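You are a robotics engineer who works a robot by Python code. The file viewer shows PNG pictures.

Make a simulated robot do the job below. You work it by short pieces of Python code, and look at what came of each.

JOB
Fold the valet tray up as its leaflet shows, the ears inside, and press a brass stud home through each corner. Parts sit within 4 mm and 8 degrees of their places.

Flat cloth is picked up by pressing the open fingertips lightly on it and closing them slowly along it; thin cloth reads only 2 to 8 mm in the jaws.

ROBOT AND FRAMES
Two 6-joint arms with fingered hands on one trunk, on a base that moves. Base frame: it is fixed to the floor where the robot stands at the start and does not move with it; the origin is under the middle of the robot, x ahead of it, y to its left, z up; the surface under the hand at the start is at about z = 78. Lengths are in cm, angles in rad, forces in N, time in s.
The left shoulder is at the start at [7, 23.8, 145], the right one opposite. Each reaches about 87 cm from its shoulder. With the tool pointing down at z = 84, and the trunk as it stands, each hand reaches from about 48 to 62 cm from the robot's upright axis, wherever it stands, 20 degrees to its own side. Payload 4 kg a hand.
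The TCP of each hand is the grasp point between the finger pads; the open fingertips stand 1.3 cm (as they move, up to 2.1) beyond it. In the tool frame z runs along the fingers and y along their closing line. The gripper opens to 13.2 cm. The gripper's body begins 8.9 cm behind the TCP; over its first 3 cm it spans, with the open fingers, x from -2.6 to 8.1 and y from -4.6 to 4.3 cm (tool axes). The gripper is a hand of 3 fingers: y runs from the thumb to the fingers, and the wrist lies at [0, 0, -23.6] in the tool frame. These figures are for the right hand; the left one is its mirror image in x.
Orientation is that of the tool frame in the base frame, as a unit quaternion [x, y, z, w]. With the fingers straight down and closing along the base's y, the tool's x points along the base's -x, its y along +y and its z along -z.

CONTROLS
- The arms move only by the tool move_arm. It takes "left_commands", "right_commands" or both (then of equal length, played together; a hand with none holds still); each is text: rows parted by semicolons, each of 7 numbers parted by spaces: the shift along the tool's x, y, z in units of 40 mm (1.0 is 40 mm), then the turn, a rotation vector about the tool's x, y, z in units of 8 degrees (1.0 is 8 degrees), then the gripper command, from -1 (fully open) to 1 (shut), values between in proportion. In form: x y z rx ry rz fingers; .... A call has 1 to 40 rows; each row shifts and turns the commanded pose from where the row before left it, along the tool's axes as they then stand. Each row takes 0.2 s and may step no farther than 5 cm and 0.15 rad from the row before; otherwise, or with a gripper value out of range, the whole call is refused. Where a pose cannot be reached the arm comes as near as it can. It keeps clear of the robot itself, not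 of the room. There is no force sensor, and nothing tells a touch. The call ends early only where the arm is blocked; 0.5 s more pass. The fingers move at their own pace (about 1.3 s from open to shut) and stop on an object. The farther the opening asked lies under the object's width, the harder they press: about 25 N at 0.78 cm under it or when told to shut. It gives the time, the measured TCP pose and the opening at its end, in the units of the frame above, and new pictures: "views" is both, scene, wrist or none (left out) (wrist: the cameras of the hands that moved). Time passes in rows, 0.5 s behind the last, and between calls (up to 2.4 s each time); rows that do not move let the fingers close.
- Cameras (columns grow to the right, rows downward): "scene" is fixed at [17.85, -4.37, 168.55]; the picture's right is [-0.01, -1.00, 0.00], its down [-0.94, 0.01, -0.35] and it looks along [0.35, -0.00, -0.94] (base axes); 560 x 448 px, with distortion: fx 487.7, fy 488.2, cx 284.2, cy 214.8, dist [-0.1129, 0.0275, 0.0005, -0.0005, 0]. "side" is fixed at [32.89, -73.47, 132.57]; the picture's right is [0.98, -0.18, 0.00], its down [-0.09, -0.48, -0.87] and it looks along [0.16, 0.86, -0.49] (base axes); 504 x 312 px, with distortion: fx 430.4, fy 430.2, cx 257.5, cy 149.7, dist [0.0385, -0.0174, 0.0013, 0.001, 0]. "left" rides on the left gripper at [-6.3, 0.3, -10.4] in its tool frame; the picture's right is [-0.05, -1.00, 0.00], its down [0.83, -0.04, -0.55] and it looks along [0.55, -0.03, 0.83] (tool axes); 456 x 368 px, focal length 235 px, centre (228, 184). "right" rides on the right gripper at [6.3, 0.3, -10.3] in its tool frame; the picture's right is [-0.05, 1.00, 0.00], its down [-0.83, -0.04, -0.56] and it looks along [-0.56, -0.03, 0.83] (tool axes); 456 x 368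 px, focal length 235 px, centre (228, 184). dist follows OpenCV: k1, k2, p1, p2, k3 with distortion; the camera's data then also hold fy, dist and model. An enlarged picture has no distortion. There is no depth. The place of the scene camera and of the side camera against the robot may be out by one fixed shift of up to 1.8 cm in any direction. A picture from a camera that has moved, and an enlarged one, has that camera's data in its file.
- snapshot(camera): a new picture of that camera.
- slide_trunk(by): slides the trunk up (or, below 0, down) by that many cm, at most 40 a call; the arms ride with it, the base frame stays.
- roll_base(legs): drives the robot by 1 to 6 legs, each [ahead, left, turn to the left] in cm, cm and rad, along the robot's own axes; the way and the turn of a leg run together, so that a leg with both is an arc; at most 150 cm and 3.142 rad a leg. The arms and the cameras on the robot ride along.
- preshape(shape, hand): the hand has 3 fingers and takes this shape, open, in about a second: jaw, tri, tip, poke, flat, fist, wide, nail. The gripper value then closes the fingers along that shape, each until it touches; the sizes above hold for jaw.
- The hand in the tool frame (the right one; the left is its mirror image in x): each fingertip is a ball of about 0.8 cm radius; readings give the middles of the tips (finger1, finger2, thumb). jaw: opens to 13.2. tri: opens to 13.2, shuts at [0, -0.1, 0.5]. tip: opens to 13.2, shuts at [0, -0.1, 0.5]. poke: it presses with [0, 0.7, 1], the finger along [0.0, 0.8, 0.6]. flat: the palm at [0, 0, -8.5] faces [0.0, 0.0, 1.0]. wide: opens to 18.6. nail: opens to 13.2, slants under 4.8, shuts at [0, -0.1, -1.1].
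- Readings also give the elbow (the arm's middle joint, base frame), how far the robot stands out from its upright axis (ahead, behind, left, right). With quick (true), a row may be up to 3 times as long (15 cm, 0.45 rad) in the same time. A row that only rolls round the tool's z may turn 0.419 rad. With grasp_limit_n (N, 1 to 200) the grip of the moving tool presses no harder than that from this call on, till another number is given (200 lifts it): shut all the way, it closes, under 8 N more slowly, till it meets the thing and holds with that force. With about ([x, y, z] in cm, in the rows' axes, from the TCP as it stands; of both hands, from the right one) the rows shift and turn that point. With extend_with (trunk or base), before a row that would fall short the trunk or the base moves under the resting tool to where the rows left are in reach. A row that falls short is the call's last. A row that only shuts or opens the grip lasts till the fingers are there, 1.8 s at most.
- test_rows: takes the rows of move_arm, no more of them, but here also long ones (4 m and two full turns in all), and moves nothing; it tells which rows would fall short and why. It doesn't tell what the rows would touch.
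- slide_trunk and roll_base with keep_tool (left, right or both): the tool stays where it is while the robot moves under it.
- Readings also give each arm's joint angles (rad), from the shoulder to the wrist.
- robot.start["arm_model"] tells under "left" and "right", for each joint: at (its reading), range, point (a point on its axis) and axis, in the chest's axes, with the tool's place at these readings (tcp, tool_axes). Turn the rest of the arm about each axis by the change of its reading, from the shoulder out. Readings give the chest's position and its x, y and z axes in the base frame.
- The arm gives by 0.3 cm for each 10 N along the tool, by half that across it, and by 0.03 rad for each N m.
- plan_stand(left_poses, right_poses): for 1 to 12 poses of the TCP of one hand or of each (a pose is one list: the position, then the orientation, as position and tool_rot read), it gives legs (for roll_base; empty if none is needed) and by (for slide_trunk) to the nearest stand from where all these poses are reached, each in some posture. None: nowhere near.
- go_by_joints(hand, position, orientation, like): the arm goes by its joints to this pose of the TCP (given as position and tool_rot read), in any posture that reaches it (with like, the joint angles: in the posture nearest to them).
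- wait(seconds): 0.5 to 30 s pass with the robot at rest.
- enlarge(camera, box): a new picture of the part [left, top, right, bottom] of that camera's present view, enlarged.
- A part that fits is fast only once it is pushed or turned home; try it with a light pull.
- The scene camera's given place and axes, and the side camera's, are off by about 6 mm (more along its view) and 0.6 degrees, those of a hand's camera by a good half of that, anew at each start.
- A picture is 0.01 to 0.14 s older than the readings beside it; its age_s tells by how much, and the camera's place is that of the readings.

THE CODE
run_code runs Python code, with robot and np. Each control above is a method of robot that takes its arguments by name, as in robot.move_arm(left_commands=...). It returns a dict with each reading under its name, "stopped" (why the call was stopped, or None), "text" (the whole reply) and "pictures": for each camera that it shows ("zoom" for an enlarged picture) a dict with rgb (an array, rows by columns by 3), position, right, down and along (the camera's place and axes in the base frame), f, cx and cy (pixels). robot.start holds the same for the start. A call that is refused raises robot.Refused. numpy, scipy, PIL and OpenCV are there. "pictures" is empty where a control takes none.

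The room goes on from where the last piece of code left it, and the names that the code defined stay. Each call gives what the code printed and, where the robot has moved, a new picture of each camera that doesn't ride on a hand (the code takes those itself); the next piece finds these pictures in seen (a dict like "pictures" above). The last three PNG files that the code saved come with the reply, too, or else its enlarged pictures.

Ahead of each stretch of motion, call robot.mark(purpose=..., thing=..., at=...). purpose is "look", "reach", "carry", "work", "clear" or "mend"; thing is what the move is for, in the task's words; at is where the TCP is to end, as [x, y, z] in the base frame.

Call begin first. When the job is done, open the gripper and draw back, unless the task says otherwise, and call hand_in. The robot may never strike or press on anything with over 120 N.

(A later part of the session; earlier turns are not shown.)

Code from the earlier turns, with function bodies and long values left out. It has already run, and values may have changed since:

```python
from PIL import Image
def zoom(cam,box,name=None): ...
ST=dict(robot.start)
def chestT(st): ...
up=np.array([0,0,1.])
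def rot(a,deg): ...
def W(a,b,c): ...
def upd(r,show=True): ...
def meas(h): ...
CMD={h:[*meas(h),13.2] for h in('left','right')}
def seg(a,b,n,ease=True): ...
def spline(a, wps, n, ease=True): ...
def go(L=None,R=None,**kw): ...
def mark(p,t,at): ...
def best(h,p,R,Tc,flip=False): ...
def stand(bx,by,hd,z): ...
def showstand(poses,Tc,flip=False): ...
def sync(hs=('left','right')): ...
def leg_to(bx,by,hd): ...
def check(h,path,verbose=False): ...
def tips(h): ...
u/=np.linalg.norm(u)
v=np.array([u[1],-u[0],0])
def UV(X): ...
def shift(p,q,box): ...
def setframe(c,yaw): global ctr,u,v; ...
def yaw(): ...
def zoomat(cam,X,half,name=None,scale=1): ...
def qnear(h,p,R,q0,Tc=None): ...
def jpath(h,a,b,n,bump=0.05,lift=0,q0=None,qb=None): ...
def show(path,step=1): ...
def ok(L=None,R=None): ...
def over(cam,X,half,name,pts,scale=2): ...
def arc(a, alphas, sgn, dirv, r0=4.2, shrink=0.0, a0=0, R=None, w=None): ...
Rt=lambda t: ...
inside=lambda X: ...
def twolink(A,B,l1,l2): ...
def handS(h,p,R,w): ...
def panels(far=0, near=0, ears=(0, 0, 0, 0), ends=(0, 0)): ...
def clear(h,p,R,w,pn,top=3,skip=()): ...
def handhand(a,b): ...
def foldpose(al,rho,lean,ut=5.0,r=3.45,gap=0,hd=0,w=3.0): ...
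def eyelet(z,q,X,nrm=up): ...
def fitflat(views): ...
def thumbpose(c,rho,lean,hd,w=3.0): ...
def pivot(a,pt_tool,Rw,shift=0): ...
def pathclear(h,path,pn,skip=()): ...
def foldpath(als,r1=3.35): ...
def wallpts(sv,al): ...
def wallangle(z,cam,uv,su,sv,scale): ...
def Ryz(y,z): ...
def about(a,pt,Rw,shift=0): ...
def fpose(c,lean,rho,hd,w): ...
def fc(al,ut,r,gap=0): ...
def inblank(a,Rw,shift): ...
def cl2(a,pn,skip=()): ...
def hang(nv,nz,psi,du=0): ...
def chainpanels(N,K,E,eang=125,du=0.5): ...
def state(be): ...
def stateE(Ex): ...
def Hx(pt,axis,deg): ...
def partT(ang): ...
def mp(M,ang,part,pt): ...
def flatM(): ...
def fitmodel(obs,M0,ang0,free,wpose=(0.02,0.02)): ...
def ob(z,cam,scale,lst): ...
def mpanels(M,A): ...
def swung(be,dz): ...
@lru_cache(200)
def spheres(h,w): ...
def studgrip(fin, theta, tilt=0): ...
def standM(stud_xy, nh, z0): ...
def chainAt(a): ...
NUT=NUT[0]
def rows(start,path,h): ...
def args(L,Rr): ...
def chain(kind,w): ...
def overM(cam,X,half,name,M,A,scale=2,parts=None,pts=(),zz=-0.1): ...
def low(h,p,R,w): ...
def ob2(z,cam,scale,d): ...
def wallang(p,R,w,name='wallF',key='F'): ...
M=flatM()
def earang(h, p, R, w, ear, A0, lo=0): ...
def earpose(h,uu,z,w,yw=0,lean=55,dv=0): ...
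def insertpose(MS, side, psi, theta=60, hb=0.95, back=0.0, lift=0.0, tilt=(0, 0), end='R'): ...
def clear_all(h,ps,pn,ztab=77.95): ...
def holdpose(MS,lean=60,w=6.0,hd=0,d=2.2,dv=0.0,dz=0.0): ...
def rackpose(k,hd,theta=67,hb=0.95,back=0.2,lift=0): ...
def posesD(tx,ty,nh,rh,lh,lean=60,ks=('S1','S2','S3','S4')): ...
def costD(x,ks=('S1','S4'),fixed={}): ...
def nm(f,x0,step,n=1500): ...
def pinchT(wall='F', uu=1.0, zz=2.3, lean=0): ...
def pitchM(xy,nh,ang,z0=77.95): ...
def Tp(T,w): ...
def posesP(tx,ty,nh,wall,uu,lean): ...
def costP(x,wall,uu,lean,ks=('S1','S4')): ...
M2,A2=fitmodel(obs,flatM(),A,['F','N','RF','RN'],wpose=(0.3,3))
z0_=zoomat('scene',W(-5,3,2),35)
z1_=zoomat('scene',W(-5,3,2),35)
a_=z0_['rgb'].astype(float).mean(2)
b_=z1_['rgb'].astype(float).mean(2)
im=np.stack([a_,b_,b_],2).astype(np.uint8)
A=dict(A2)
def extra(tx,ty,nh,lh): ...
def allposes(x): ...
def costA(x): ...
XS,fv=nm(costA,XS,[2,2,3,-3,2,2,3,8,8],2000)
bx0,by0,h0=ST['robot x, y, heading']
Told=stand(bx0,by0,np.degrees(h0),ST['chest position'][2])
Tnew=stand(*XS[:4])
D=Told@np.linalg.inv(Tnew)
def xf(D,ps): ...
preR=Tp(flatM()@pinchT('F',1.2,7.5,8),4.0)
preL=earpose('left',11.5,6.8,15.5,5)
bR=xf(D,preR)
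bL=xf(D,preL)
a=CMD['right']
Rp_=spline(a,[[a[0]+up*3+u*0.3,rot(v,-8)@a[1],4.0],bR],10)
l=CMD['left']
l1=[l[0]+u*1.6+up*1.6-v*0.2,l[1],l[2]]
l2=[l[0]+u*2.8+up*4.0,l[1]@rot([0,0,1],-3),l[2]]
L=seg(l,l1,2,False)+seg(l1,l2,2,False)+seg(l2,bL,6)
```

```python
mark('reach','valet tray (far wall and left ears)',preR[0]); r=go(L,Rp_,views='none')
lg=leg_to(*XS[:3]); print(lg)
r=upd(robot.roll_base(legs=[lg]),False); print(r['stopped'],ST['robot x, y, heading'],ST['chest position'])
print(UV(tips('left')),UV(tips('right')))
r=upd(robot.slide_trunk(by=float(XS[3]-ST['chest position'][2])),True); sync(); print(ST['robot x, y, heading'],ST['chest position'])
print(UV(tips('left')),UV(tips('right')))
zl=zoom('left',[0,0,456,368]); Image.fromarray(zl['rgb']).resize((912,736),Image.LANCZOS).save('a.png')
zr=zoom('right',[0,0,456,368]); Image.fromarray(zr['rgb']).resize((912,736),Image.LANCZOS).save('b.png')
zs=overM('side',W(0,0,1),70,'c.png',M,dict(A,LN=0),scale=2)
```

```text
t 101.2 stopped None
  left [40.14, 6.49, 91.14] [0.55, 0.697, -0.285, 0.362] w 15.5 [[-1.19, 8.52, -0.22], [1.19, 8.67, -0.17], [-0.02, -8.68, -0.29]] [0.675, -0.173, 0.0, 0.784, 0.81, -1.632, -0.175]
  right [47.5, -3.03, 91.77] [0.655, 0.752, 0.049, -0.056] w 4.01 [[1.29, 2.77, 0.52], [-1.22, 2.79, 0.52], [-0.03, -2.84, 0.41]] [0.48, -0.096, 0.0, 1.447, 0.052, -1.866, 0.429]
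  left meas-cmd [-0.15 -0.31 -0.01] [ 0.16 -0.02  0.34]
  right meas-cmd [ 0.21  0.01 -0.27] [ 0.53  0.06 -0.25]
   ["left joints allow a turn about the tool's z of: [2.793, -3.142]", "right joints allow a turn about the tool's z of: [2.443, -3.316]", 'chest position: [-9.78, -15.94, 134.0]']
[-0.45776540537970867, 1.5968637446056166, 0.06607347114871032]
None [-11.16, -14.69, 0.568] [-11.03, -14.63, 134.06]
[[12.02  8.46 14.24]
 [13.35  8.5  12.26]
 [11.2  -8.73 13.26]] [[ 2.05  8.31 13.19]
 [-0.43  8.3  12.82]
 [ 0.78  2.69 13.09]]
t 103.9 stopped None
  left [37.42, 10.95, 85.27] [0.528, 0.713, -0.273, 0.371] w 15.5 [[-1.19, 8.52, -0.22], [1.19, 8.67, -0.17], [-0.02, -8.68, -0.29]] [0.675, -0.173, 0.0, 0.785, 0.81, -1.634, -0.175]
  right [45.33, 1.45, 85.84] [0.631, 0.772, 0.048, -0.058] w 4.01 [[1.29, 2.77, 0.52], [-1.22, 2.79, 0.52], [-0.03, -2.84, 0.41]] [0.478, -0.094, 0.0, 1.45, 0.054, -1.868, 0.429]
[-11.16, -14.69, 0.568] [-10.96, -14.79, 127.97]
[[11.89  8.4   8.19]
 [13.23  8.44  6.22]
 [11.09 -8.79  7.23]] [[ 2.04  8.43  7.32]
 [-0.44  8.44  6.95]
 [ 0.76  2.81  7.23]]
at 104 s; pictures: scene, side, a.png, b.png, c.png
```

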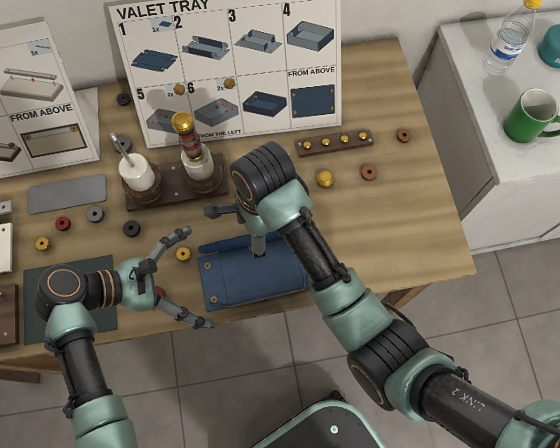

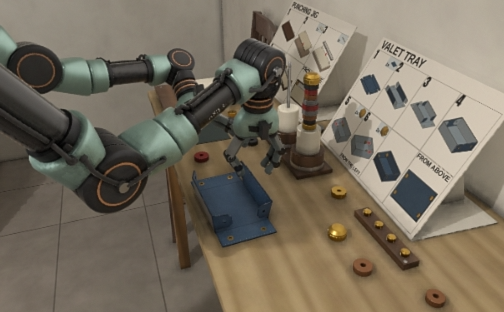

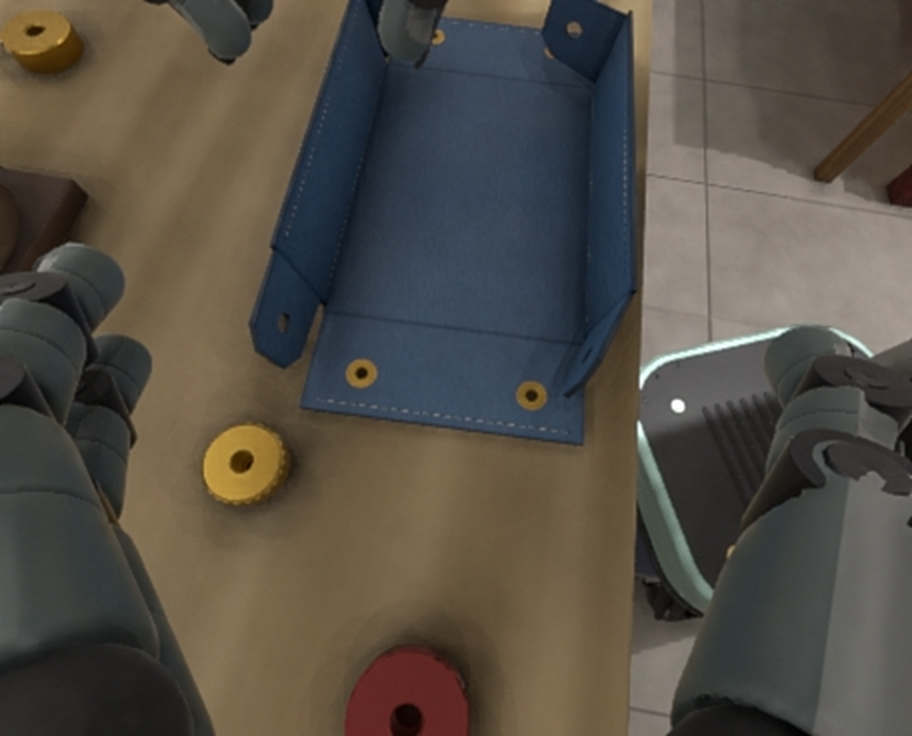

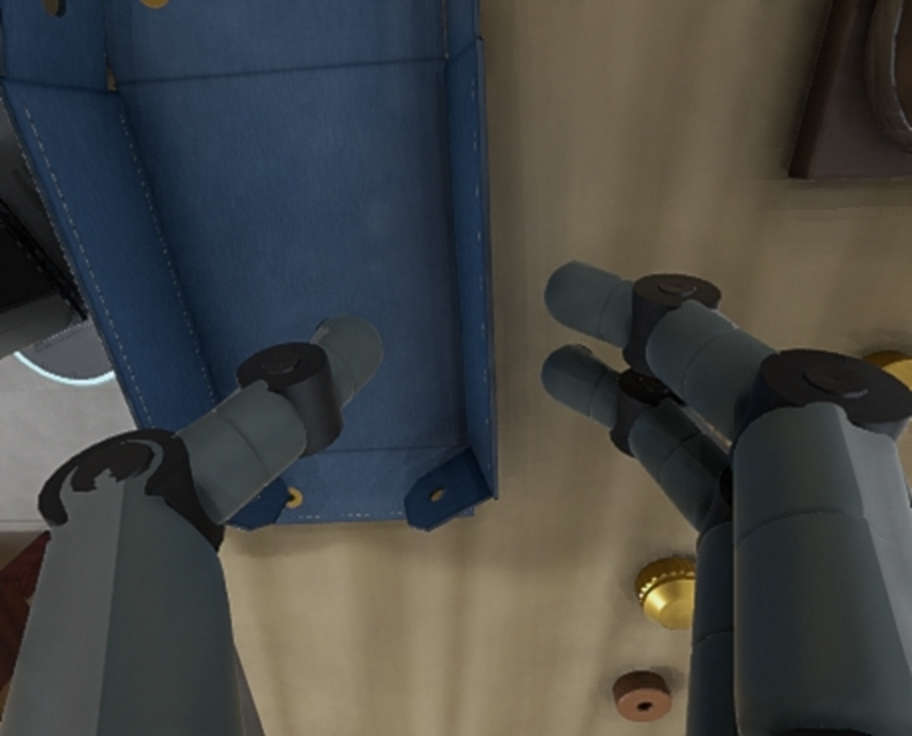

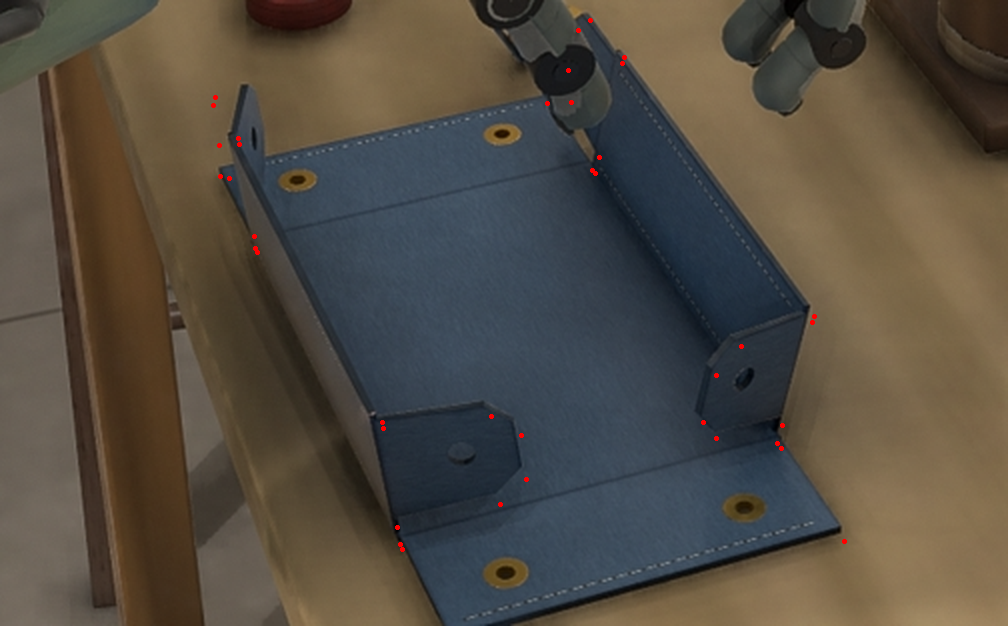

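```python
obs=ob2(zl,'left',2,dict(LF=(361,373),LN=(531,396),cLF=(272,247),cLN=(634,291),cRN=(631,13),hLF=(284,323),hLN=(587,354),hRN=(574,29)))
obs+=ob2(zr,'right',2,dict(cRF=(496,497),cLF=(481,37),hRF=(437,494)))
obs+=ob2(zs,'side',2,dict(LF=(502,133),LN=(297,180),RF=(743,507),RN=(505,572),cRN=(373,414),cRF=(807,308),cLN=(231,134),cLF=(618,52),hRN=(461,453),hRF=(744,378),hLN=(254,139)))
M2,A2=fitmodel(obs,flatM(),dict(A,LN=25),['F','N','RF','RN','LN','LF']); yw=np.degrees(np.arctan2(M2[1,0],M2[0,0])); print(M2,yw)
setframe(M2[:2,3],yw); M=flatM(); A=dict(A2); print(UV(np.array([*NUT[:2],78.5])))
A0=dict(A,F=90,N=86)
for yw_ in(4,6):
  for uu,w_ in((9.9,10),(9.5,7.5),(9.2,5.4),(9.2,4.6),(8.0,5.4),(7.8,5.4),(7.6,5.4)):
    ps=earpose('left',uu,2.45,w_,yw_)
    print(yw_,uu,w_,earang('left',*ps,'LF',A0),earang('left',*ps,'LN',A0),'m %.2f'%best('left',ps[0],ps[1],chestT(ST))[1])
```

```text
res [0.06 0.03 0.11 0.03 0.13 0.04 0.08 0.01 0.09 0.1  0.03 0.04 0.02 0.09 0.09 0.03 0.07 0.03 0.06 0.02 0.01 0.02] {'F': 76.1, 'N': 83.7, 'RF': 68.5, 'RN': 72.9, 'LN': 27.1, 'LF': 4.4}
[[ 0.98 -0.21  0.   39.93]
 [ 0.21  0.98  0.   -0.06]
 [-0.   -0.    1.   78.24]
 [ 0.    0.    0.    1.  ]] 11.9600354085368
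[14.27  6.6   0.3 ]
4 9.9 10 (np.float64(14.0), 'f10tip', 2.2, 2.8) (np.float64(21.0), 't0tip', 2.0, 1.9) m -0.32
4 9.5 7.5 (np.float64(53.0), 'f10tip', 1.8, 2.8) (np.float64(55.0), 't0tip', 2.0, 1.8) m -0.00
4 9.2 5.4 (np.float64(82.0), 'f1nail', 1.6, 2.6) (np.float64(73.0), 't0tip', 2.5, 1.7) m 0.06
4 9.2 4.6 (np.float64(85.0), 'f1nail', 2.1, 2.6) (np.float64(75.0), 'tnail', 2.0, 1.6) m 0.06
4 8.0 5.4 (np.float64(123.0), 'f1nail', 1.8, 2.6) (np.float64(116.0), 'tnail', 1.5, 1.7) m 0.14
4 7.8 5.4 (np.float64(128.0), 'f1nail', 1.9, 2.6) (np.float64(123.0), 'tnail', 1.6, 1.7) m 0.15
4 7.6 5.4 (np.float64(133.0), 'f1nail', 2.0, 2.6) (np.float64(128.0), 'tnail', 1.7, 1.7) m 0.16
6 9.9 10 (np.float64(13.0), 'f10tip', 2.4, 2.8) (np.float64(23.0), 't0tip', 1.8, 1.9) m 0.25
6 9.5 7.5 (np.float64(49.0), 'f10tip', 2.0, 2.8) (np.float64(59.0), 't0tip', 1.8, 1.8) m 0.26
6 9.2 5.4 (np.float64(77.0), 'f1nail', 1.6, 2.6) (np.float64(77.0), 'tnail', 1.6, 1.7) m 0.27
6 9.2 4.6 (np.float64(82.0), 'f1nail', 2.0, 2.6) (np.float64(79.0), 'tnail', 2.0, 1.6) m 0.27
6 8.0 5.4 (np.float64(120.0), 'f1nail', 1.7, 2.6) (np.float64(120.0), 'tnail', 1.6, 1.7) m 0.28
6 7.8 5.4 (np.float64(126.0), 'f1nail', 1.7, 2.6) (np.float64(126.0), 'tnail', 1.7, 1.7) m 0.26
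6 7.6 5.4 (np.float64(131.0), 'f1nail', 1.9, 2.6) (np.float64(131.0), 'tnail', 1.8, 1.7) m 0.25
at 104 s; pictures: none, as the robot has not moved
```

```python
PIN=Tp(flatM()@pinchT('F',1.5,2.3,3),4.0); PIN[0]=PIN[0]+v*0.25
Rp_=seg(CMD['right'],PIN,6)+[[PIN[0],PIN[1],0.0]]*4
pre=earpose('left',9.9,2.5,15.0,6.5); L=seg(CMD['left'],pre,7)
check('right',Rp_); check('left',L); pathclear('right',Rp_[:6],mpanels(M,A)); pathclear('left',L,mpanels(M,A)); print(handhand(pre,PIN),handhand(earpose('left',7.8,2.45,5.4,6.5),PIN))
if ok(L,Rp_):
    mark('reach','valet tray (far wall)',PIN[0]); r=go(L,Rp_,views='none',grasp_limit_n=15); print(UV(tips('right')))
zl=overM('left',W(7,0,1),228,'a.png',M,dict(A,F=90),scale=2)
zs=overM('side',W(0,0,1),70,'c.png',M,dict(A,F=90),scale=2)
```

```text
right min margin 0.13 max step 0.04 [ 0.51 -0.15  1.24 -0.08 -1.73  0.42]
left min margin 0.28 max step 0.05 [ 0.76 -0.17  0.48  0.83 -1.46 -0.31]
right least clearances [((1.15, 'f10tip', 'wallF'), 3), ((1.17, 'f20tip', 'wallF'), 2), ((1.27, 'f2nail', 'table'), 5), ((1.38, 'f10tip', 'wallF'), 4)]
left least clearances [((0.61, 'f10', 'earLF'), 6), ((0.79, 'f10', 'earLF'), 5), ((1.16, 'f10', 'earLF'), 4), ((1.47, 'f20', 'earLF'), 3)]
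(5.86, 'cam', 'cam') (4.17, 'f1nail', 't0')
t 107.1 stopped None
  left [37.73, 9.75, 80.86] [0.52, 0.719, -0.271, 0.374] w 14.94 [[-1.18, 8.32, 0.03], [1.15, 8.26, 0.0], [0.01, -8.38, -0.12]] [0.728, -0.178, 0.0, 0.545, 0.82, -1.482, -0.291]
  right [45.32, 2.54, 80.85] [0.63, 0.776, 0.017, -0.021] w 0.0 [[1.27, 0.56, 0.49], [-1.26, 0.6, 0.49], [0.03, -0.98, 0.37]] [0.501, -0.152, 0.0, 1.257, -0.084, -1.735, 0.419]
  left meas-cmd [-0.03 -0.23 -0.1 ] [-0.01  0.04 -0.23]
  right meas-cmd [ 0.07 -0.04 -0.1 ] [ 0.09  0.02 -0.1 ]
   ["left joints allow a turn about the tool's z of: [2.618, -3.316]", "right joints allow a turn about the tool's z of: [2.443, -3.316]", 'chest position: [-10.96, -14.78, 127.97]']
[[2.72 6.37 2.23]
 [0.19 6.41 2.09]
 [1.48 4.83 2.28]]
at 107 s; pictures: scene, side, a.png, c.png
```

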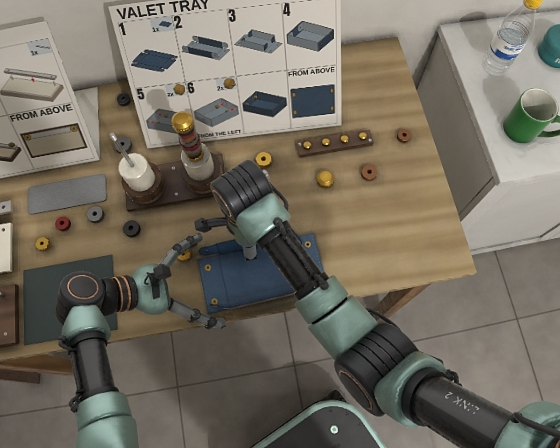

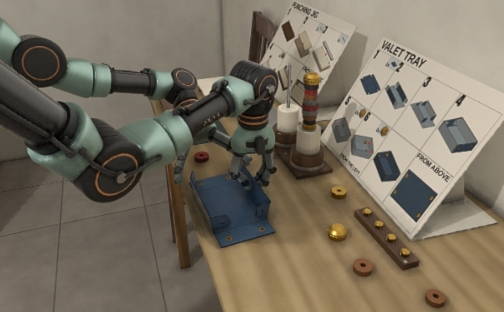

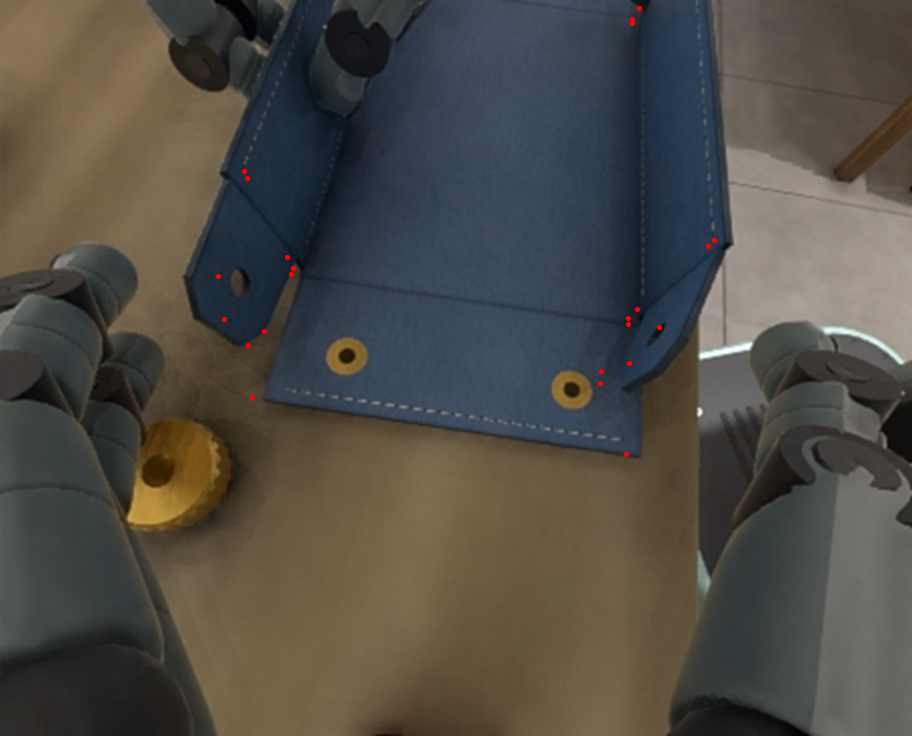

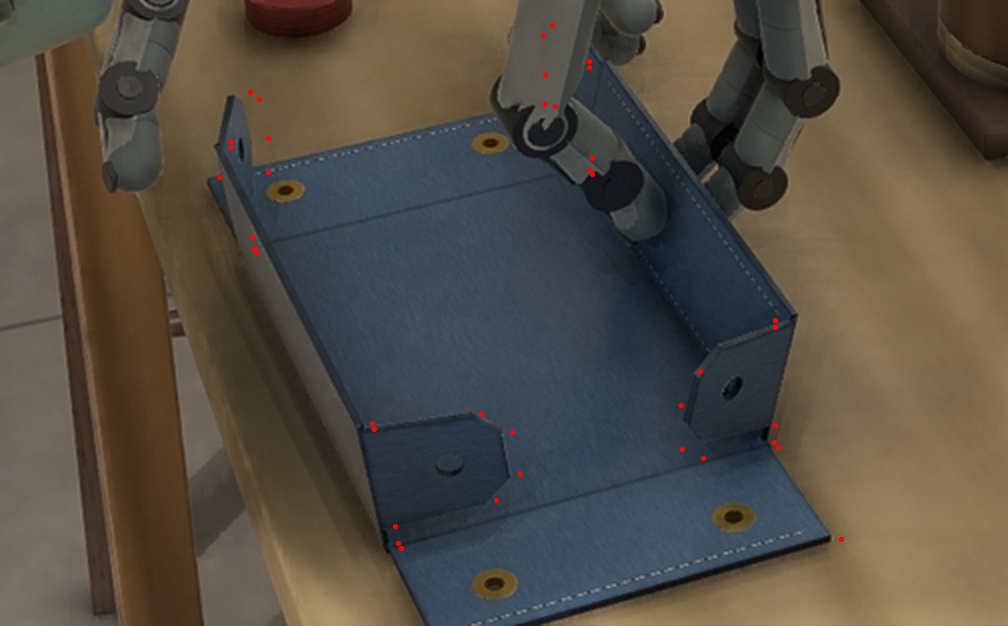

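```python
obs=ob2(zl,'left',2,dict(LF=(347,356),LN=(572,389),cLF=(224,174),cLN=(730,243),hLF=(240,282),hLN=(655,335)))
obs+=ob2(zs,'side',2,dict(LF=(490,143),LN=(285,190),RF=(733,516),RN=(494,584),cRN=(361,427),cRF=(795,316),cLN=(218,146),hRN=(449,464),hRF=(732,388),hLN=(240,149)))
M2,A2=fitmodel(obs,flatM(),A,['F','N','RF','RN','LN','LF']); yw=np.degrees(np.arctan2(M2[1,0],M2[0,0])); print(M2,yw)
setframe(M2[:2,3],yw); M=flatM(); A=dict(A2)
# roll the pinched wall upright about its crease
a=CMD['right']; hinge=W(0,5.5,-0.1); b=about(a,hinge,rot(u,-(90-A['F'])))
print(UV(a[0]),UV(b[0]),UV(b[0]-23.6*b[1][:,2])); check('right',seg(a,b,4))
```

```text
res [0.04 0.02 0.06 0.02 0.03 0.03 0.01 0.03 0.05 0.03 0.04 0.04 0.05 0.02 0.01 0.03] {'F': 77.3, 'N': 83.8, 'RF': 66.3, 'RN': 71.8, 'LN': 26.1, 'LF': 1.3}
[[ 0.98 -0.21 -0.01 39.59]
 [ 0.21  0.98  0.   -0.11]
 [ 0.01 -0.    1.   78.24]
 [ 0.    0.    0.    1.  ]] 12.190772254624576
[1.43 6.1  2.75] [1.43 5.46 2.81] [ 0.19  0.26 25.8 ]
right min margin -0.30 max step 0.08 [ 0.33 -0.24  1.48 -0.26 -1.58  0.37]
at 107 s; pictures: none, as the robot has not moved
```

```python
A0=dict(A,F=78,N=86)
for yw_,dv in((6.5,0.3),(5,0.3)):
  for uu,w_ in((9.9,10.5),(9.5,7.5),(9.2,5.6),(9.2,4.8),(8.0,5.6),(7.8,5.6),(7.6,5.6)):
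    ps=earpose('left',uu,2.5,w_,yw_,dv=dv)
    print(yw_,uu,w_,earang('left',*ps,'LF',A0),earang('left',*ps,'LN',A0),'m %.2f'%best('left',ps[0],ps[1],chestT(ST))[1])
print(UV(CMD['left'][0]),UV(np.array([*NUT[:2],78.5])))
for w_ in(15,12,10,8,6):
    X,r_,N_=handS('left',*earpose('left',9.9,2.5,w_,6.5,dv=0.3)); d=np.hypot(np.maximum(np.linalg.norm(X[:,:2]-np.array(NUT[:2]),axis=1)-1.15,0),np.maximum(X[:,2]-79.05,0))-r_; print(w_,d.min(),N_[d.argmin()])
```

```text
6.5 9.9 10.5 (np.float64(17.0), 'f10tip', 2.4, 3.0) (np.float64(26.0), 't0tip', 1.7, 1.9) m 0.31
6.5 9.5 7.5 (np.float64(55.0), 'f10tip', 2.2, 2.7) (np.float64(65.0), 't0tip', 2.0, 1.8) m 0.32
6.5 9.2 5.6 (np.float64(77.0), 'f1nail', 1.9, 2.4) (np.float64(80.0), 'tnail', 1.8, 1.7) m 0.33
6.5 9.2 4.8 (np.float64(82.0), 'f1nail', 2.3, 2.3) (np.float64(81.0), 'tnail', 2.2, 1.7) m 0.33
6.5 8.0 5.6 (np.float64(115.0), 'f1nail', 1.9, 2.4) (np.float64(118.0), 'tnail', 1.8, 1.7) m 0.25
6.5 7.8 5.6 (np.float64(120.0), 'f1nail', 2.0, 2.4) (np.float64(123.0), 'tnail', 1.9, 1.7) m 0.23
6.5 7.6 5.6 (np.float64(125.0), 'f1nail', 2.0, 2.4) (np.float64(128.0), 'tnail', 2.0, 1.7) m 0.22
5 9.9 10.5 (np.float64(18.0), 'f10tip', 2.3, 3.0) (np.float64(24.0), 't0tip', 1.9, 1.9) m 0.21
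5 9.5 7.5 (np.float64(58.0), 'f10tip', 2.1, 2.7) (np.float64(62.0), 't0tip', 2.1, 1.8) m 0.23
5 9.2 5.6 (np.float64(81.0), 'f1nail', 1.9, 2.4) (np.float64(76.0), 'tnail', 1.8, 1.7) m 0.24
5 9.2 4.8 (np.float64(84.0), 'f1nail', 2.3, 2.3) (np.float64(78.0), 'tnail', 2.2, 1.7) m 0.24
5 8.0 5.6 (np.float64(117.0), 'f1nail', 1.9, 2.4) (np.float64(115.0), 'tnail', 1.8, 1.7) m 0.27
5 7.8 5.6 (np.float64(122.0), 'f1nail', 2.0, 2.4) (np.float64(121.0), 'tnail', 1.8, 1.7) m 0.27
5 7.6 5.6 (np.float64(127.0), 'f1nail', 2.1, 2.4) (np.float64(126.0), 'tnail', 1.9, 1.7) m 0.26
[10.24  0.35  2.76] [14.22  7.01  0.3 ]
15 0.7673299370407116 f20
12 0.6941179478775026 f20
10 0.8497202395357051 f20
8 1.0980627005964494 f20
6 1.37922072697445 f21
at 107 s; pictures: none, as the robot has not moved
```

```python
L=[earpose('left',uu,2.5,5.6,5.7,dv=0.3) for uu in(9.9,9.85,9.8,9.7,9.6,9.5,9.4,9.3,9.25,9.2,9.2,9.2)]
if ok(L):
    mark('work','valet tray ears (left end)',L[-1][0]); r=go(L,None,views='none')
r=upd(robot.wait(seconds=1.0)); print(UV(tips('left')))
pl,Rl_=meas('left'); print(earang('left',pl,Rl_,ST['left_grip_width'],'LF',A0),earang('left',pl,Rl_,ST['left_grip_width'],'LN',A0))
zl=overM('left',W(7,0,1),170,'a.png',M,dict(A0,LF=80,LN=80),scale=2,pts=tips('left'))
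zc=overM('scene',W(7,0,1),40,'c.png',M,dict(A0,LF=80,LN=80),scale=2,pts=tips('left'))
```

```text
t 110.0 stopped None
  left [37.85, 9.2, 81.17] [0.521, 0.718, -0.272, 0.372] w 5.15 [[-1.26, 3.97, 0.57], [1.25, 2.43, 0.46], [0.02, -3.62, 0.45]] [0.73, -0.187, 0.0, 0.546, 0.813, -1.484, -0.286]
  right [45.31, 2.52, 80.85] [0.629, 0.777, 0.018, -0.021] w 0.07 [[1.25, 0.49, 0.38], [-1.22, 0.72, 0.46], [-0.03, -0.85, 0.29]] [0.501, -0.152, 0.0, 1.258, -0.086, -1.735, 0.417]
  left meas-cmd [ 0.03 -0.1   0.21] [0.04 0.19 0.09]
  right meas-cmd [ 0.06 -0.06 -0.1 ] [ 0.18 -0.05  0.06]
   ["left joints allow a turn about the tool's z of: [2.618, -3.316]", 'chest position: [-10.95, -14.77, 127.97]']
t 111.3 stopped None
  left [37.8, 9.19, 81.13] [0.522, 0.717, -0.274, 0.372] w 5.58 [[-1.14, 4.07, 0.49], [1.23, 2.64, 0.58], [0.04, -4.01, 0.4]] [0.728, -0.187, 0.0, 0.546, 0.813, -1.484, -0.286]
  right [45.34, 2.51, 80.86] [0.629, 0.777, 0.018, -0.021] w 0.03 [[1.13, 0.49, 0.48], [-1.22, 0.72, 0.46], [-0.03, -0.85, 0.29]] [0.501, -0.152, 0.0, 1.257, -0.086, -1.735, 0.417]
[[ 8.81  4.37  3.56]
 [ 9.95  2.82  1.58]
 [ 8.77 -3.75  2.69]]
(np.float64(83.0), 'f1nail', 1.9, 2.5) (np.float64(81.0), 'tnail', 1.7, 1.9)
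at 111 s; pictures: scene, side, a.png, c.png
```

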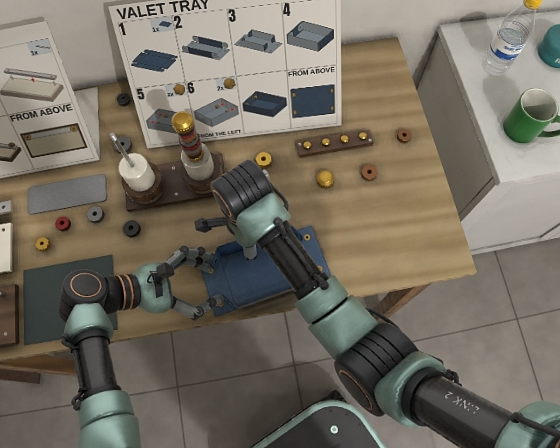

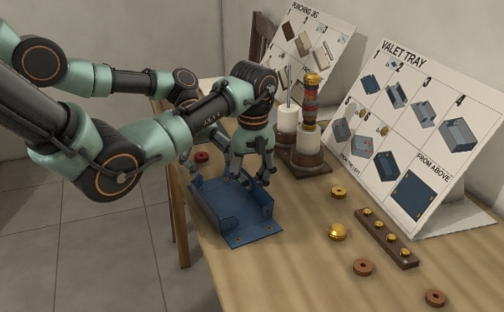

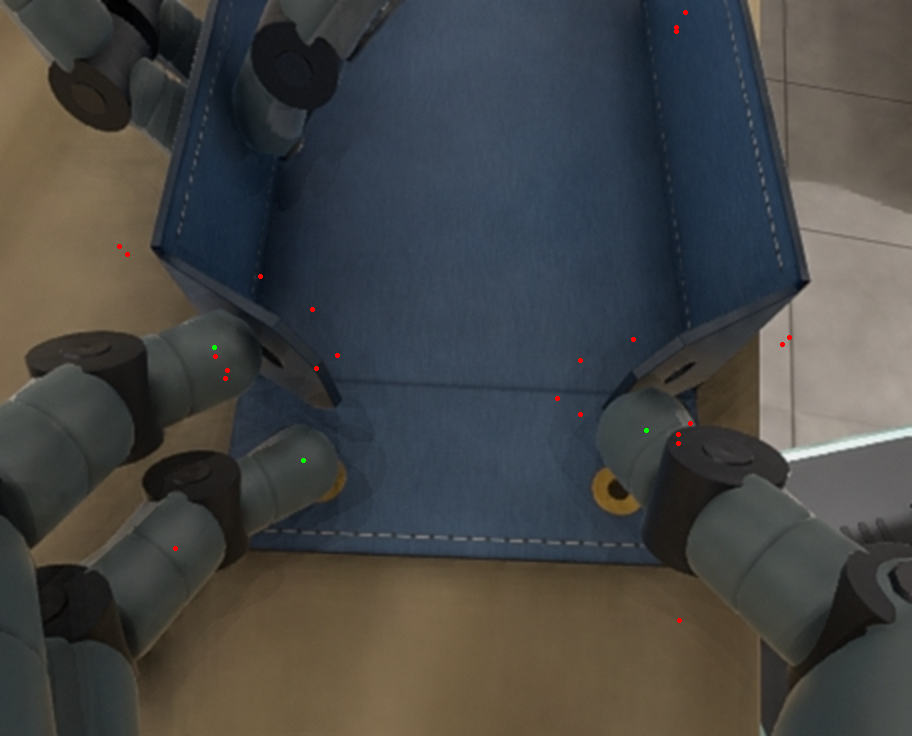

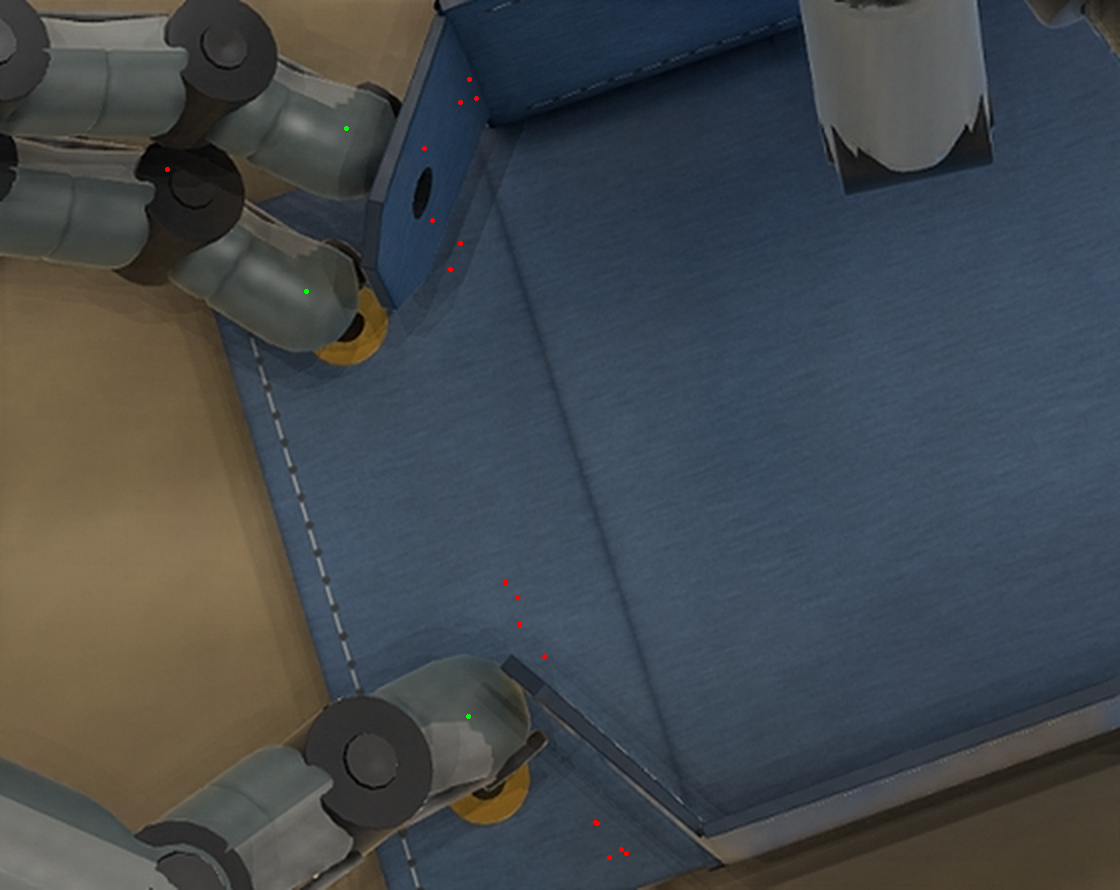

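```python
zs=overM('side',W(0,0,1),70,'b.png',M,A,scale=2)
zc2=overM('scene',W(0,0,1),76,'c.png',M,A,scale=2)
```

```text
at 111 s; pictures: b.png, c.png
```

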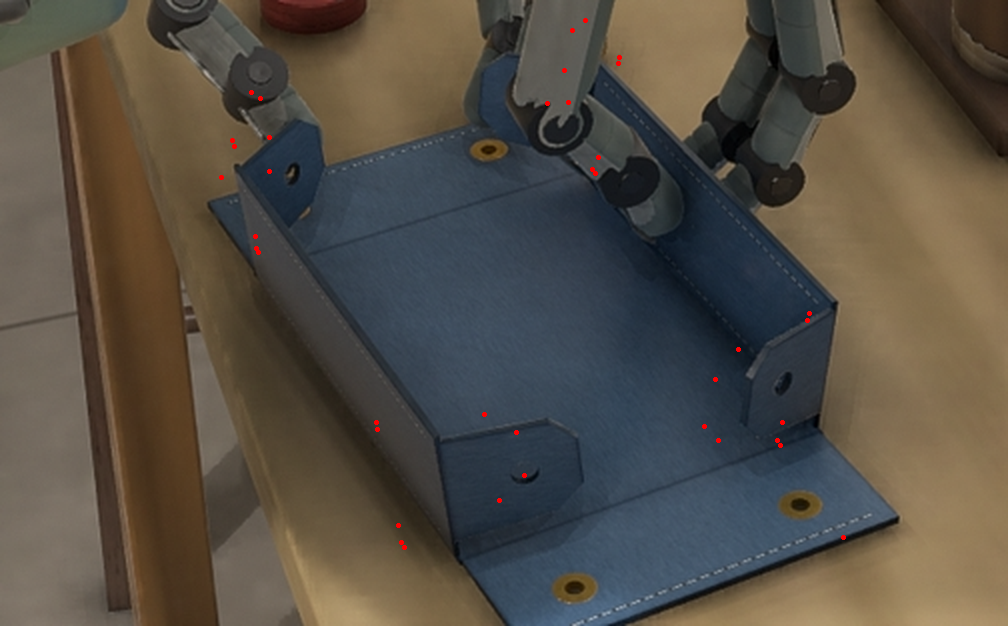

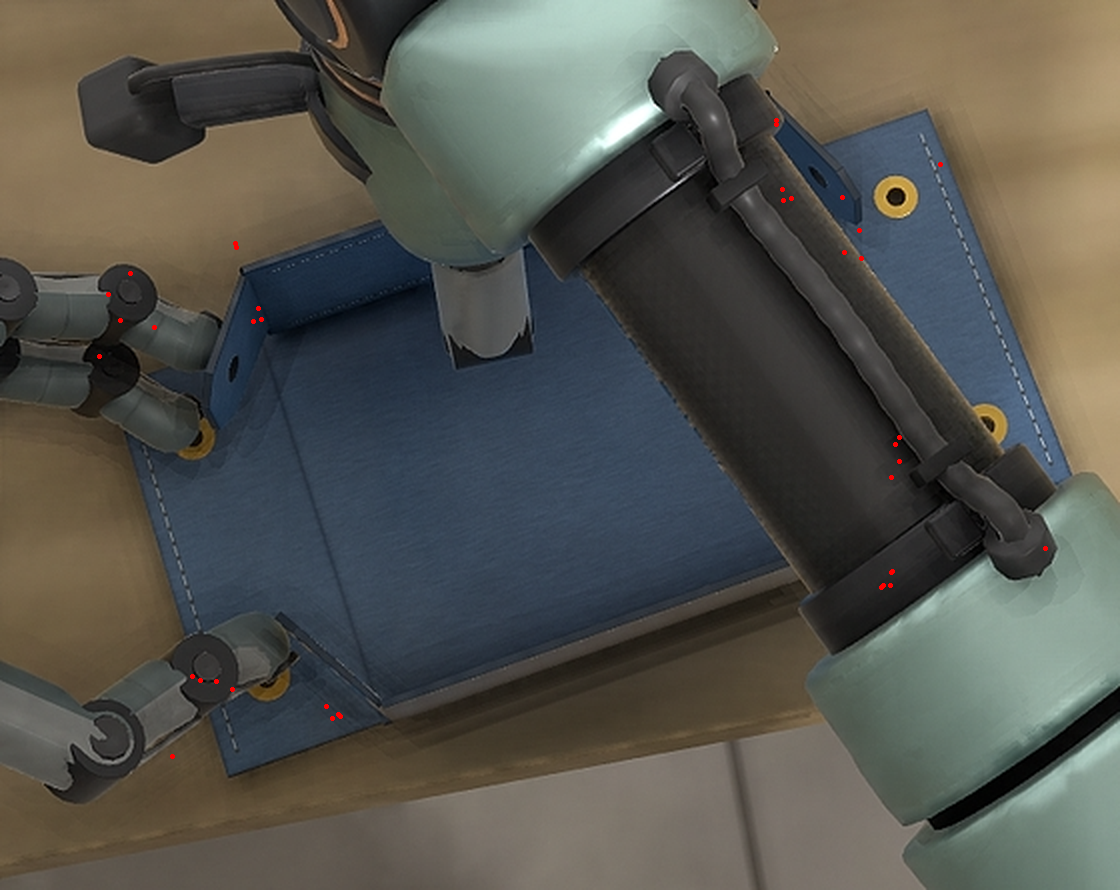

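```python
obs=ob2(zl,'left',2,dict(cLF=(155,248),cLN=(806,283),hLN=(679,374),LN=(616,489)))
obs+=ob2(zs,'side',2,dict(LF=(488,150),RF=(800,504),RN=(574,587),cRN=(437,441),cRF=(835,304),cLN=(238,168),hRN=(525,473),hRF=(783,383),hLN=(292,173)))
obs+=ob2(zc2,'scene',2,dict(RF=(896,196),cLF=(243,270),hLF=(234,368),hRF=(818,177),cLN=(382,705)))
M2,A2=fitmodel(obs,flatM(),dict(A,LF=57,LN=55),['F','N','RF','RN','LN','LF']); yw=np.degrees(np.arctan2(M2[1,0],M2[0,0])); print(M2,yw)
setframe(M2[:2,3],yw); M=flatM(); A=dict(A2)
def handS3(h,p,R,ys):
    # separate finger positions (f1,f2,thumb)
    out=[];rr=[];NN=[]
    for key,y_,off in(('f1',ys[0],0.83),('f2',ys[1],0.83),('t',-ys[2],0.93)):
        X,r,N=handS(h,p,R,round(2*(y_-off),2)); idx=[i for i,n_ in enumerate(N) if n_.startswith(key) or (key=='t' and not n_.startswith('f'))]
        out.append(X[idx]); rr.append(r[idx]); NN+=[N[i] for i in idx]
    return np.vstack(out),np.concatenate(rr),NN
def earang3(h,p,R,ys,ear,A0):
    X,r,N=handS3(h,p,R,ys)
    for a in np.arange(160,-1,-1.0):
        nm_,o,e1,l1,e2,l2=[x for x in mpanels(M,dict(A0,**{ear:a})) if x[0]=='ear'+ear][0]
        D=X-o; aa=np.clip(D@e1,0,l1); bb=np.clip(D@e2,0,l2); d=np.linalg.norm(D-aa[:,None]*e1-bb[:,None]*e2,axis=1)-r-0.1; k=d.argmin()
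        if d[k]<0: return int(a+1),N[k],round(float(aa[k]),1),round(float(bb[k]),1)
    return 0,None
ys=[t[1] for t in ST['left_fingertips']]; print(ys,UV(tips('left')),earang3('left',pl,Rl_,ys,'LF',A),earang3('left',pl,Rl_,ys,'LN',A))
for yw_ in(0,3,6):
  for du,dv in((1.4,-0.7),(1.6,-0.7),(1.8,-0.7)):
    b=pivot([pl,Rl_,5.6],np.array([0,0,0.45]),rot(up,yw_),-u*du+v*dv); print(yw_,du,dv,earang3('left',b[0],b[1],ys,'LF',A),earang3('left',b[0],b[1],ys,'LN',A),'m %.2f'%best('left',b[0],b[1],chestT(ST))[1])
```

```text
res [0.04 0.02 0.07 0.03 0.02 0.07 0.09 0.06 0.03 0.06 0.   0.11 0.12 0.04 0.04 0.02 0.08 0.05] {'F': 82.2, 'N': 84.8, 'RF': 70.2, 'RN': 71.3, 'LN': 59.2, 'LF': 60.8}
[[ 0.95 -0.31 -0.01 40.15]
 [ 0.31  0.95 -0.   -0.65]
 [ 0.01 -0.    1.   78.2 ]
 [ 0.    0.    0.    1.  ]] 18.271377750451933
[4.07, 2.64, -4.01] [[ 8.99  4.92  3.56]
 [10.28  3.49  1.58]
 [ 9.81 -3.16  2.69]] (60, 'f10tip', 1.8, 2.9) (62, 't0tip', 3.5, 1.9)
0 1.4 -0.7 (126, 'f1nail', 1.6, 2.7) (91, 'tnail', 1.2, 1.9) m 0.20
0 1.6 -0.7 (131, 'f1nail', 1.7, 2.7) (101, 'tnail', 1.2, 1.9) m 0.18
0 1.8 -0.7 (136, 'f1nail', 1.8, 2.7) (110, 'tnail', 1.2, 1.9) m 0.17
3 1.4 -0.7 (120, 'f1nail', 1.4, 2.7) (102, 'tnail', 1.2, 1.9) m 0.13
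3 1.6 -0.7 (126, 'f1nail', 1.5, 2.7) (111, 'tnail', 1.3, 1.9) m 0.11
3 1.8 -0.7 (132, 'f1nail', 1.6, 2.7) (119, 'tnail', 1.3, 1.9) m 0.10
6 1.4 -0.7 (112, 'f1nail', 1.3, 2.7) (112, 'tnail', 1.3, 1.9) m 0.04
6 1.6 -0.7 (120, 'f1nail', 1.3, 2.7) (120, 'tnail', 1.4, 1.9) m 0.03
6 1.8 -0.7 (127, 'f1nail', 1.4, 2.7) (126, 'tnail', 1.5, 1.9) m 0.01
at 111 s; pictures: none, as the robot has not moved
```

```python
l=CMD['left']; c0=np.array([0,0,0.45])
for yw_,du,dv in((4.5,1.65,-0.55),(4.5,1.7,-0.5),(5,1.7,-0.5)):
    b=pivot([pl,Rl_,5.6],c0,rot(up,yw_),-u*du+v*dv); print(yw_,du,dv,earang3('left',b[0],b[1],ys,'LF',A),earang3('left',b[0],b[1],ys,'LN',A),'m %.2f'%best('left',b[0],b[1],chestT(ST))[1])
m1=pivot(l,c0,rot(up,2.5),-u*0.45-v*0.45); b=pivot(l,c0,rot(up,5),-u*1.68-v*0.5)
L=[list(l)]+seg(l,m1,2,False)+seg(m1,b,4)
a=CMD['right']; Rp_=seg(a,[a[0]-up*0.3,a[1],0.0],2,False)
if ok(L,Rp_):
    mark('work','valet tray ears (left end)',b[0]); r=go(L,Rp_,views='none'); print(UV(tips('left')))
pl,Rl_=meas('left'); ys=[t[1] for t in ST['left_fingertips']]; print(earang3('left',pl,Rl_,ys,'LF',A),earang3('left',pl,Rl_,ys,'LN',A))
zl=overM('left',W(7,0,1),190,'a.png',M,dict(A,LF=118,LN=118),scale=2,pts=tips('left'))
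zc=overM('scene',W(6,0,1),45,'c.png',M,dict(A,LF=118,LN=118),scale=2,pts=tips('left'))
```

```text
4.5 1.65 -0.55 (129, 'f1nail', 1.3, 2.7) (115, 'tnail', 1.5, 1.9) m 0.08
4.5 1.7 -0.5 (132, 'f1nail', 1.3, 2.7) (116, 'tnail', 1.5, 1.9) m 0.08
5 1.7 -0.5 (131, 'f1nail', 1.3, 2.7) (117, 'tnail', 1.6, 1.9) m 0.07
t 113.9 stopped None
  left [37.86, 7.41, 81.21] [0.489, 0.74, -0.258, 0.384] w 5.5 [[-1.17, 3.38, 0.45], [1.2, 3.5, 0.45], [0.01, -3.56, 0.37]] [0.578, -0.222, 0.0, 0.792, 0.778, -1.477, -0.157]
  right [45.41, 2.53, 80.79] [0.628, 0.778, 0.018, -0.018] w 0.04 [[1.13, 0.49, 0.48], [-1.22, 0.72, 0.46], [0.01, -0.8, 0.32]] [0.504, -0.152, 0.0, 1.246, -0.091, -1.726, 0.415]
  left meas-cmd [ 0.02 -0.13  0.25] [-0.22  0.3   0.01]
  right meas-cmd [ 0.16 -0.05  0.14] [-0.03 -0.32  0.21]
   ["left joints allow a turn about the tool's z of: [2.793, -3.142]", "right joints allow a turn about the tool's z of: [2.443, -3.316]", 'chest position: [-11.01, -14.83, 128.05]']
[[ 7.61  3.81  3.69]
 [ 8.97  3.81  1.75]
 [ 7.78 -3.17  2.81]]
(118, 'f1nail', 2.0, 2.7) (111, 'tnail', 2.1, 1.9)
at 114 s; pictures: scene, side, a.png, c.png
```

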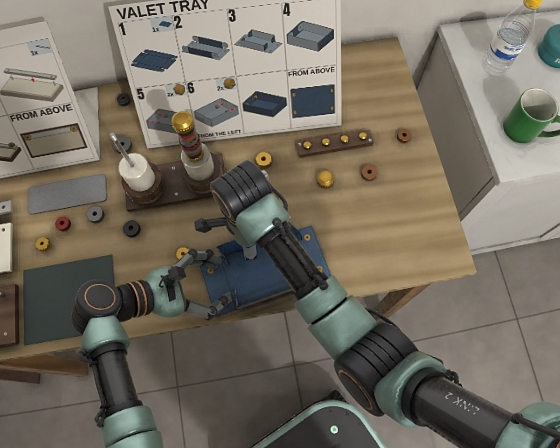

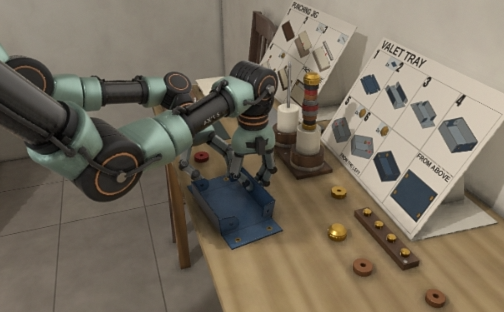

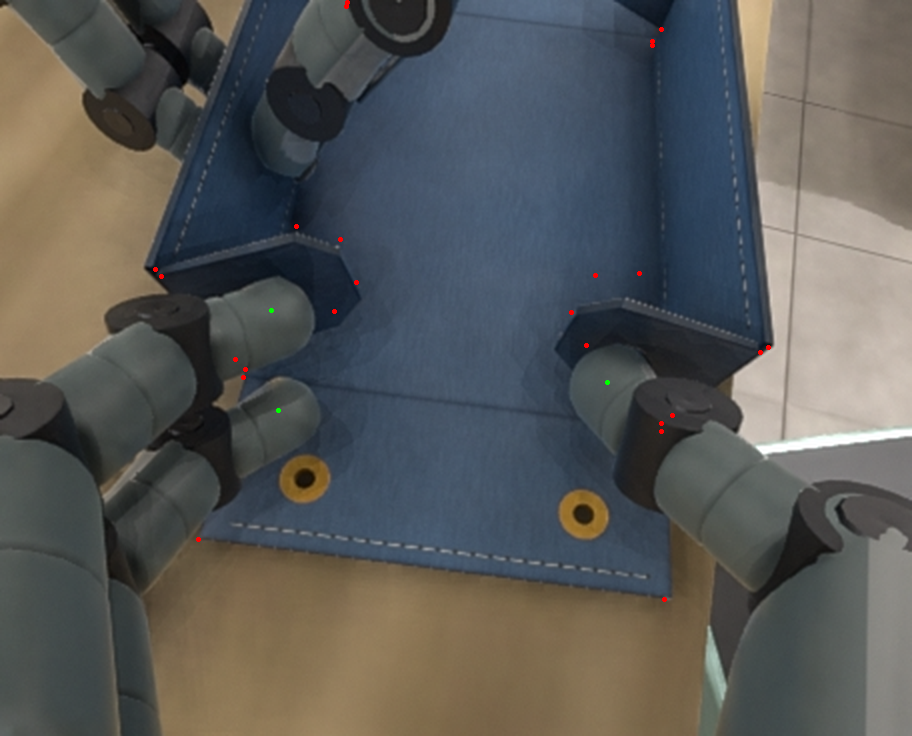

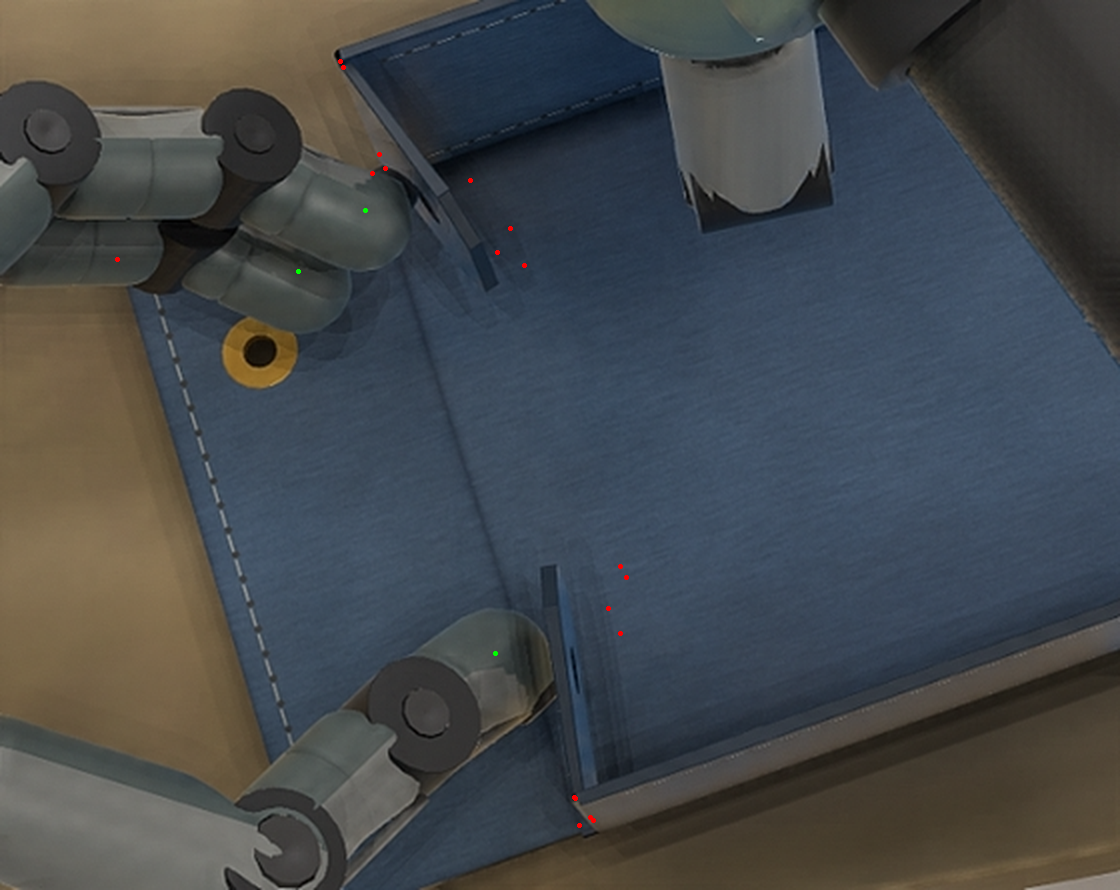

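```python
l=CMD['left']; b=[l[0]-u*0.5-v*0.2,l[1],l[2]]; L=seg(l,b,2,False)
if ok(L):
    mark('work','valet tray ears (left end)',b[0]); r=go(L,None,views='none'); print(UV(tips('left')))
zc=overM('scene',W(6,0,1),45,'c.png',M,dict(A,LF=118,LN=118),scale=2,pts=tips('left'))
```

```text
t 114.7 stopped None
  left [37.69, 6.81, 80.97] [0.489, 0.74, -0.258, 0.384] w 5.4 [[-1.17, 3.51, 0.55], [1.2, 3.5, 0.45], [0.01, -3.56, 0.37]] [0.562, -0.232, 0.0, 0.813, 0.768, -1.475, -0.15]
  right [45.41, 2.53, 80.79] [0.628, 0.778, 0.018, -0.018] w 0.04 [[1.13, 0.49, 0.48], [-1.22, 0.72, 0.46], [0.01, -0.8, 0.32]] [0.504, -0.152, 0.0, 1.246, -0.091, -1.728, 0.415]
  left meas-cmd [-0.12 -0.19  0.01] [-0.22  0.3   0.01]
  right meas-cmd [ 0.16 -0.05  0.14] [-0.03 -0.32  0.21]
   ["left joints allow a turn about the tool's z of: [2.793, -3.142]", 'chest position: [-11.0, -14.83, 128.05]']
[[ 7.02  3.6   3.39]
 [ 8.45  3.46  1.51]
 [ 7.27 -3.52  2.57]]
at 115 s; pictures: scene, side, c.png
```

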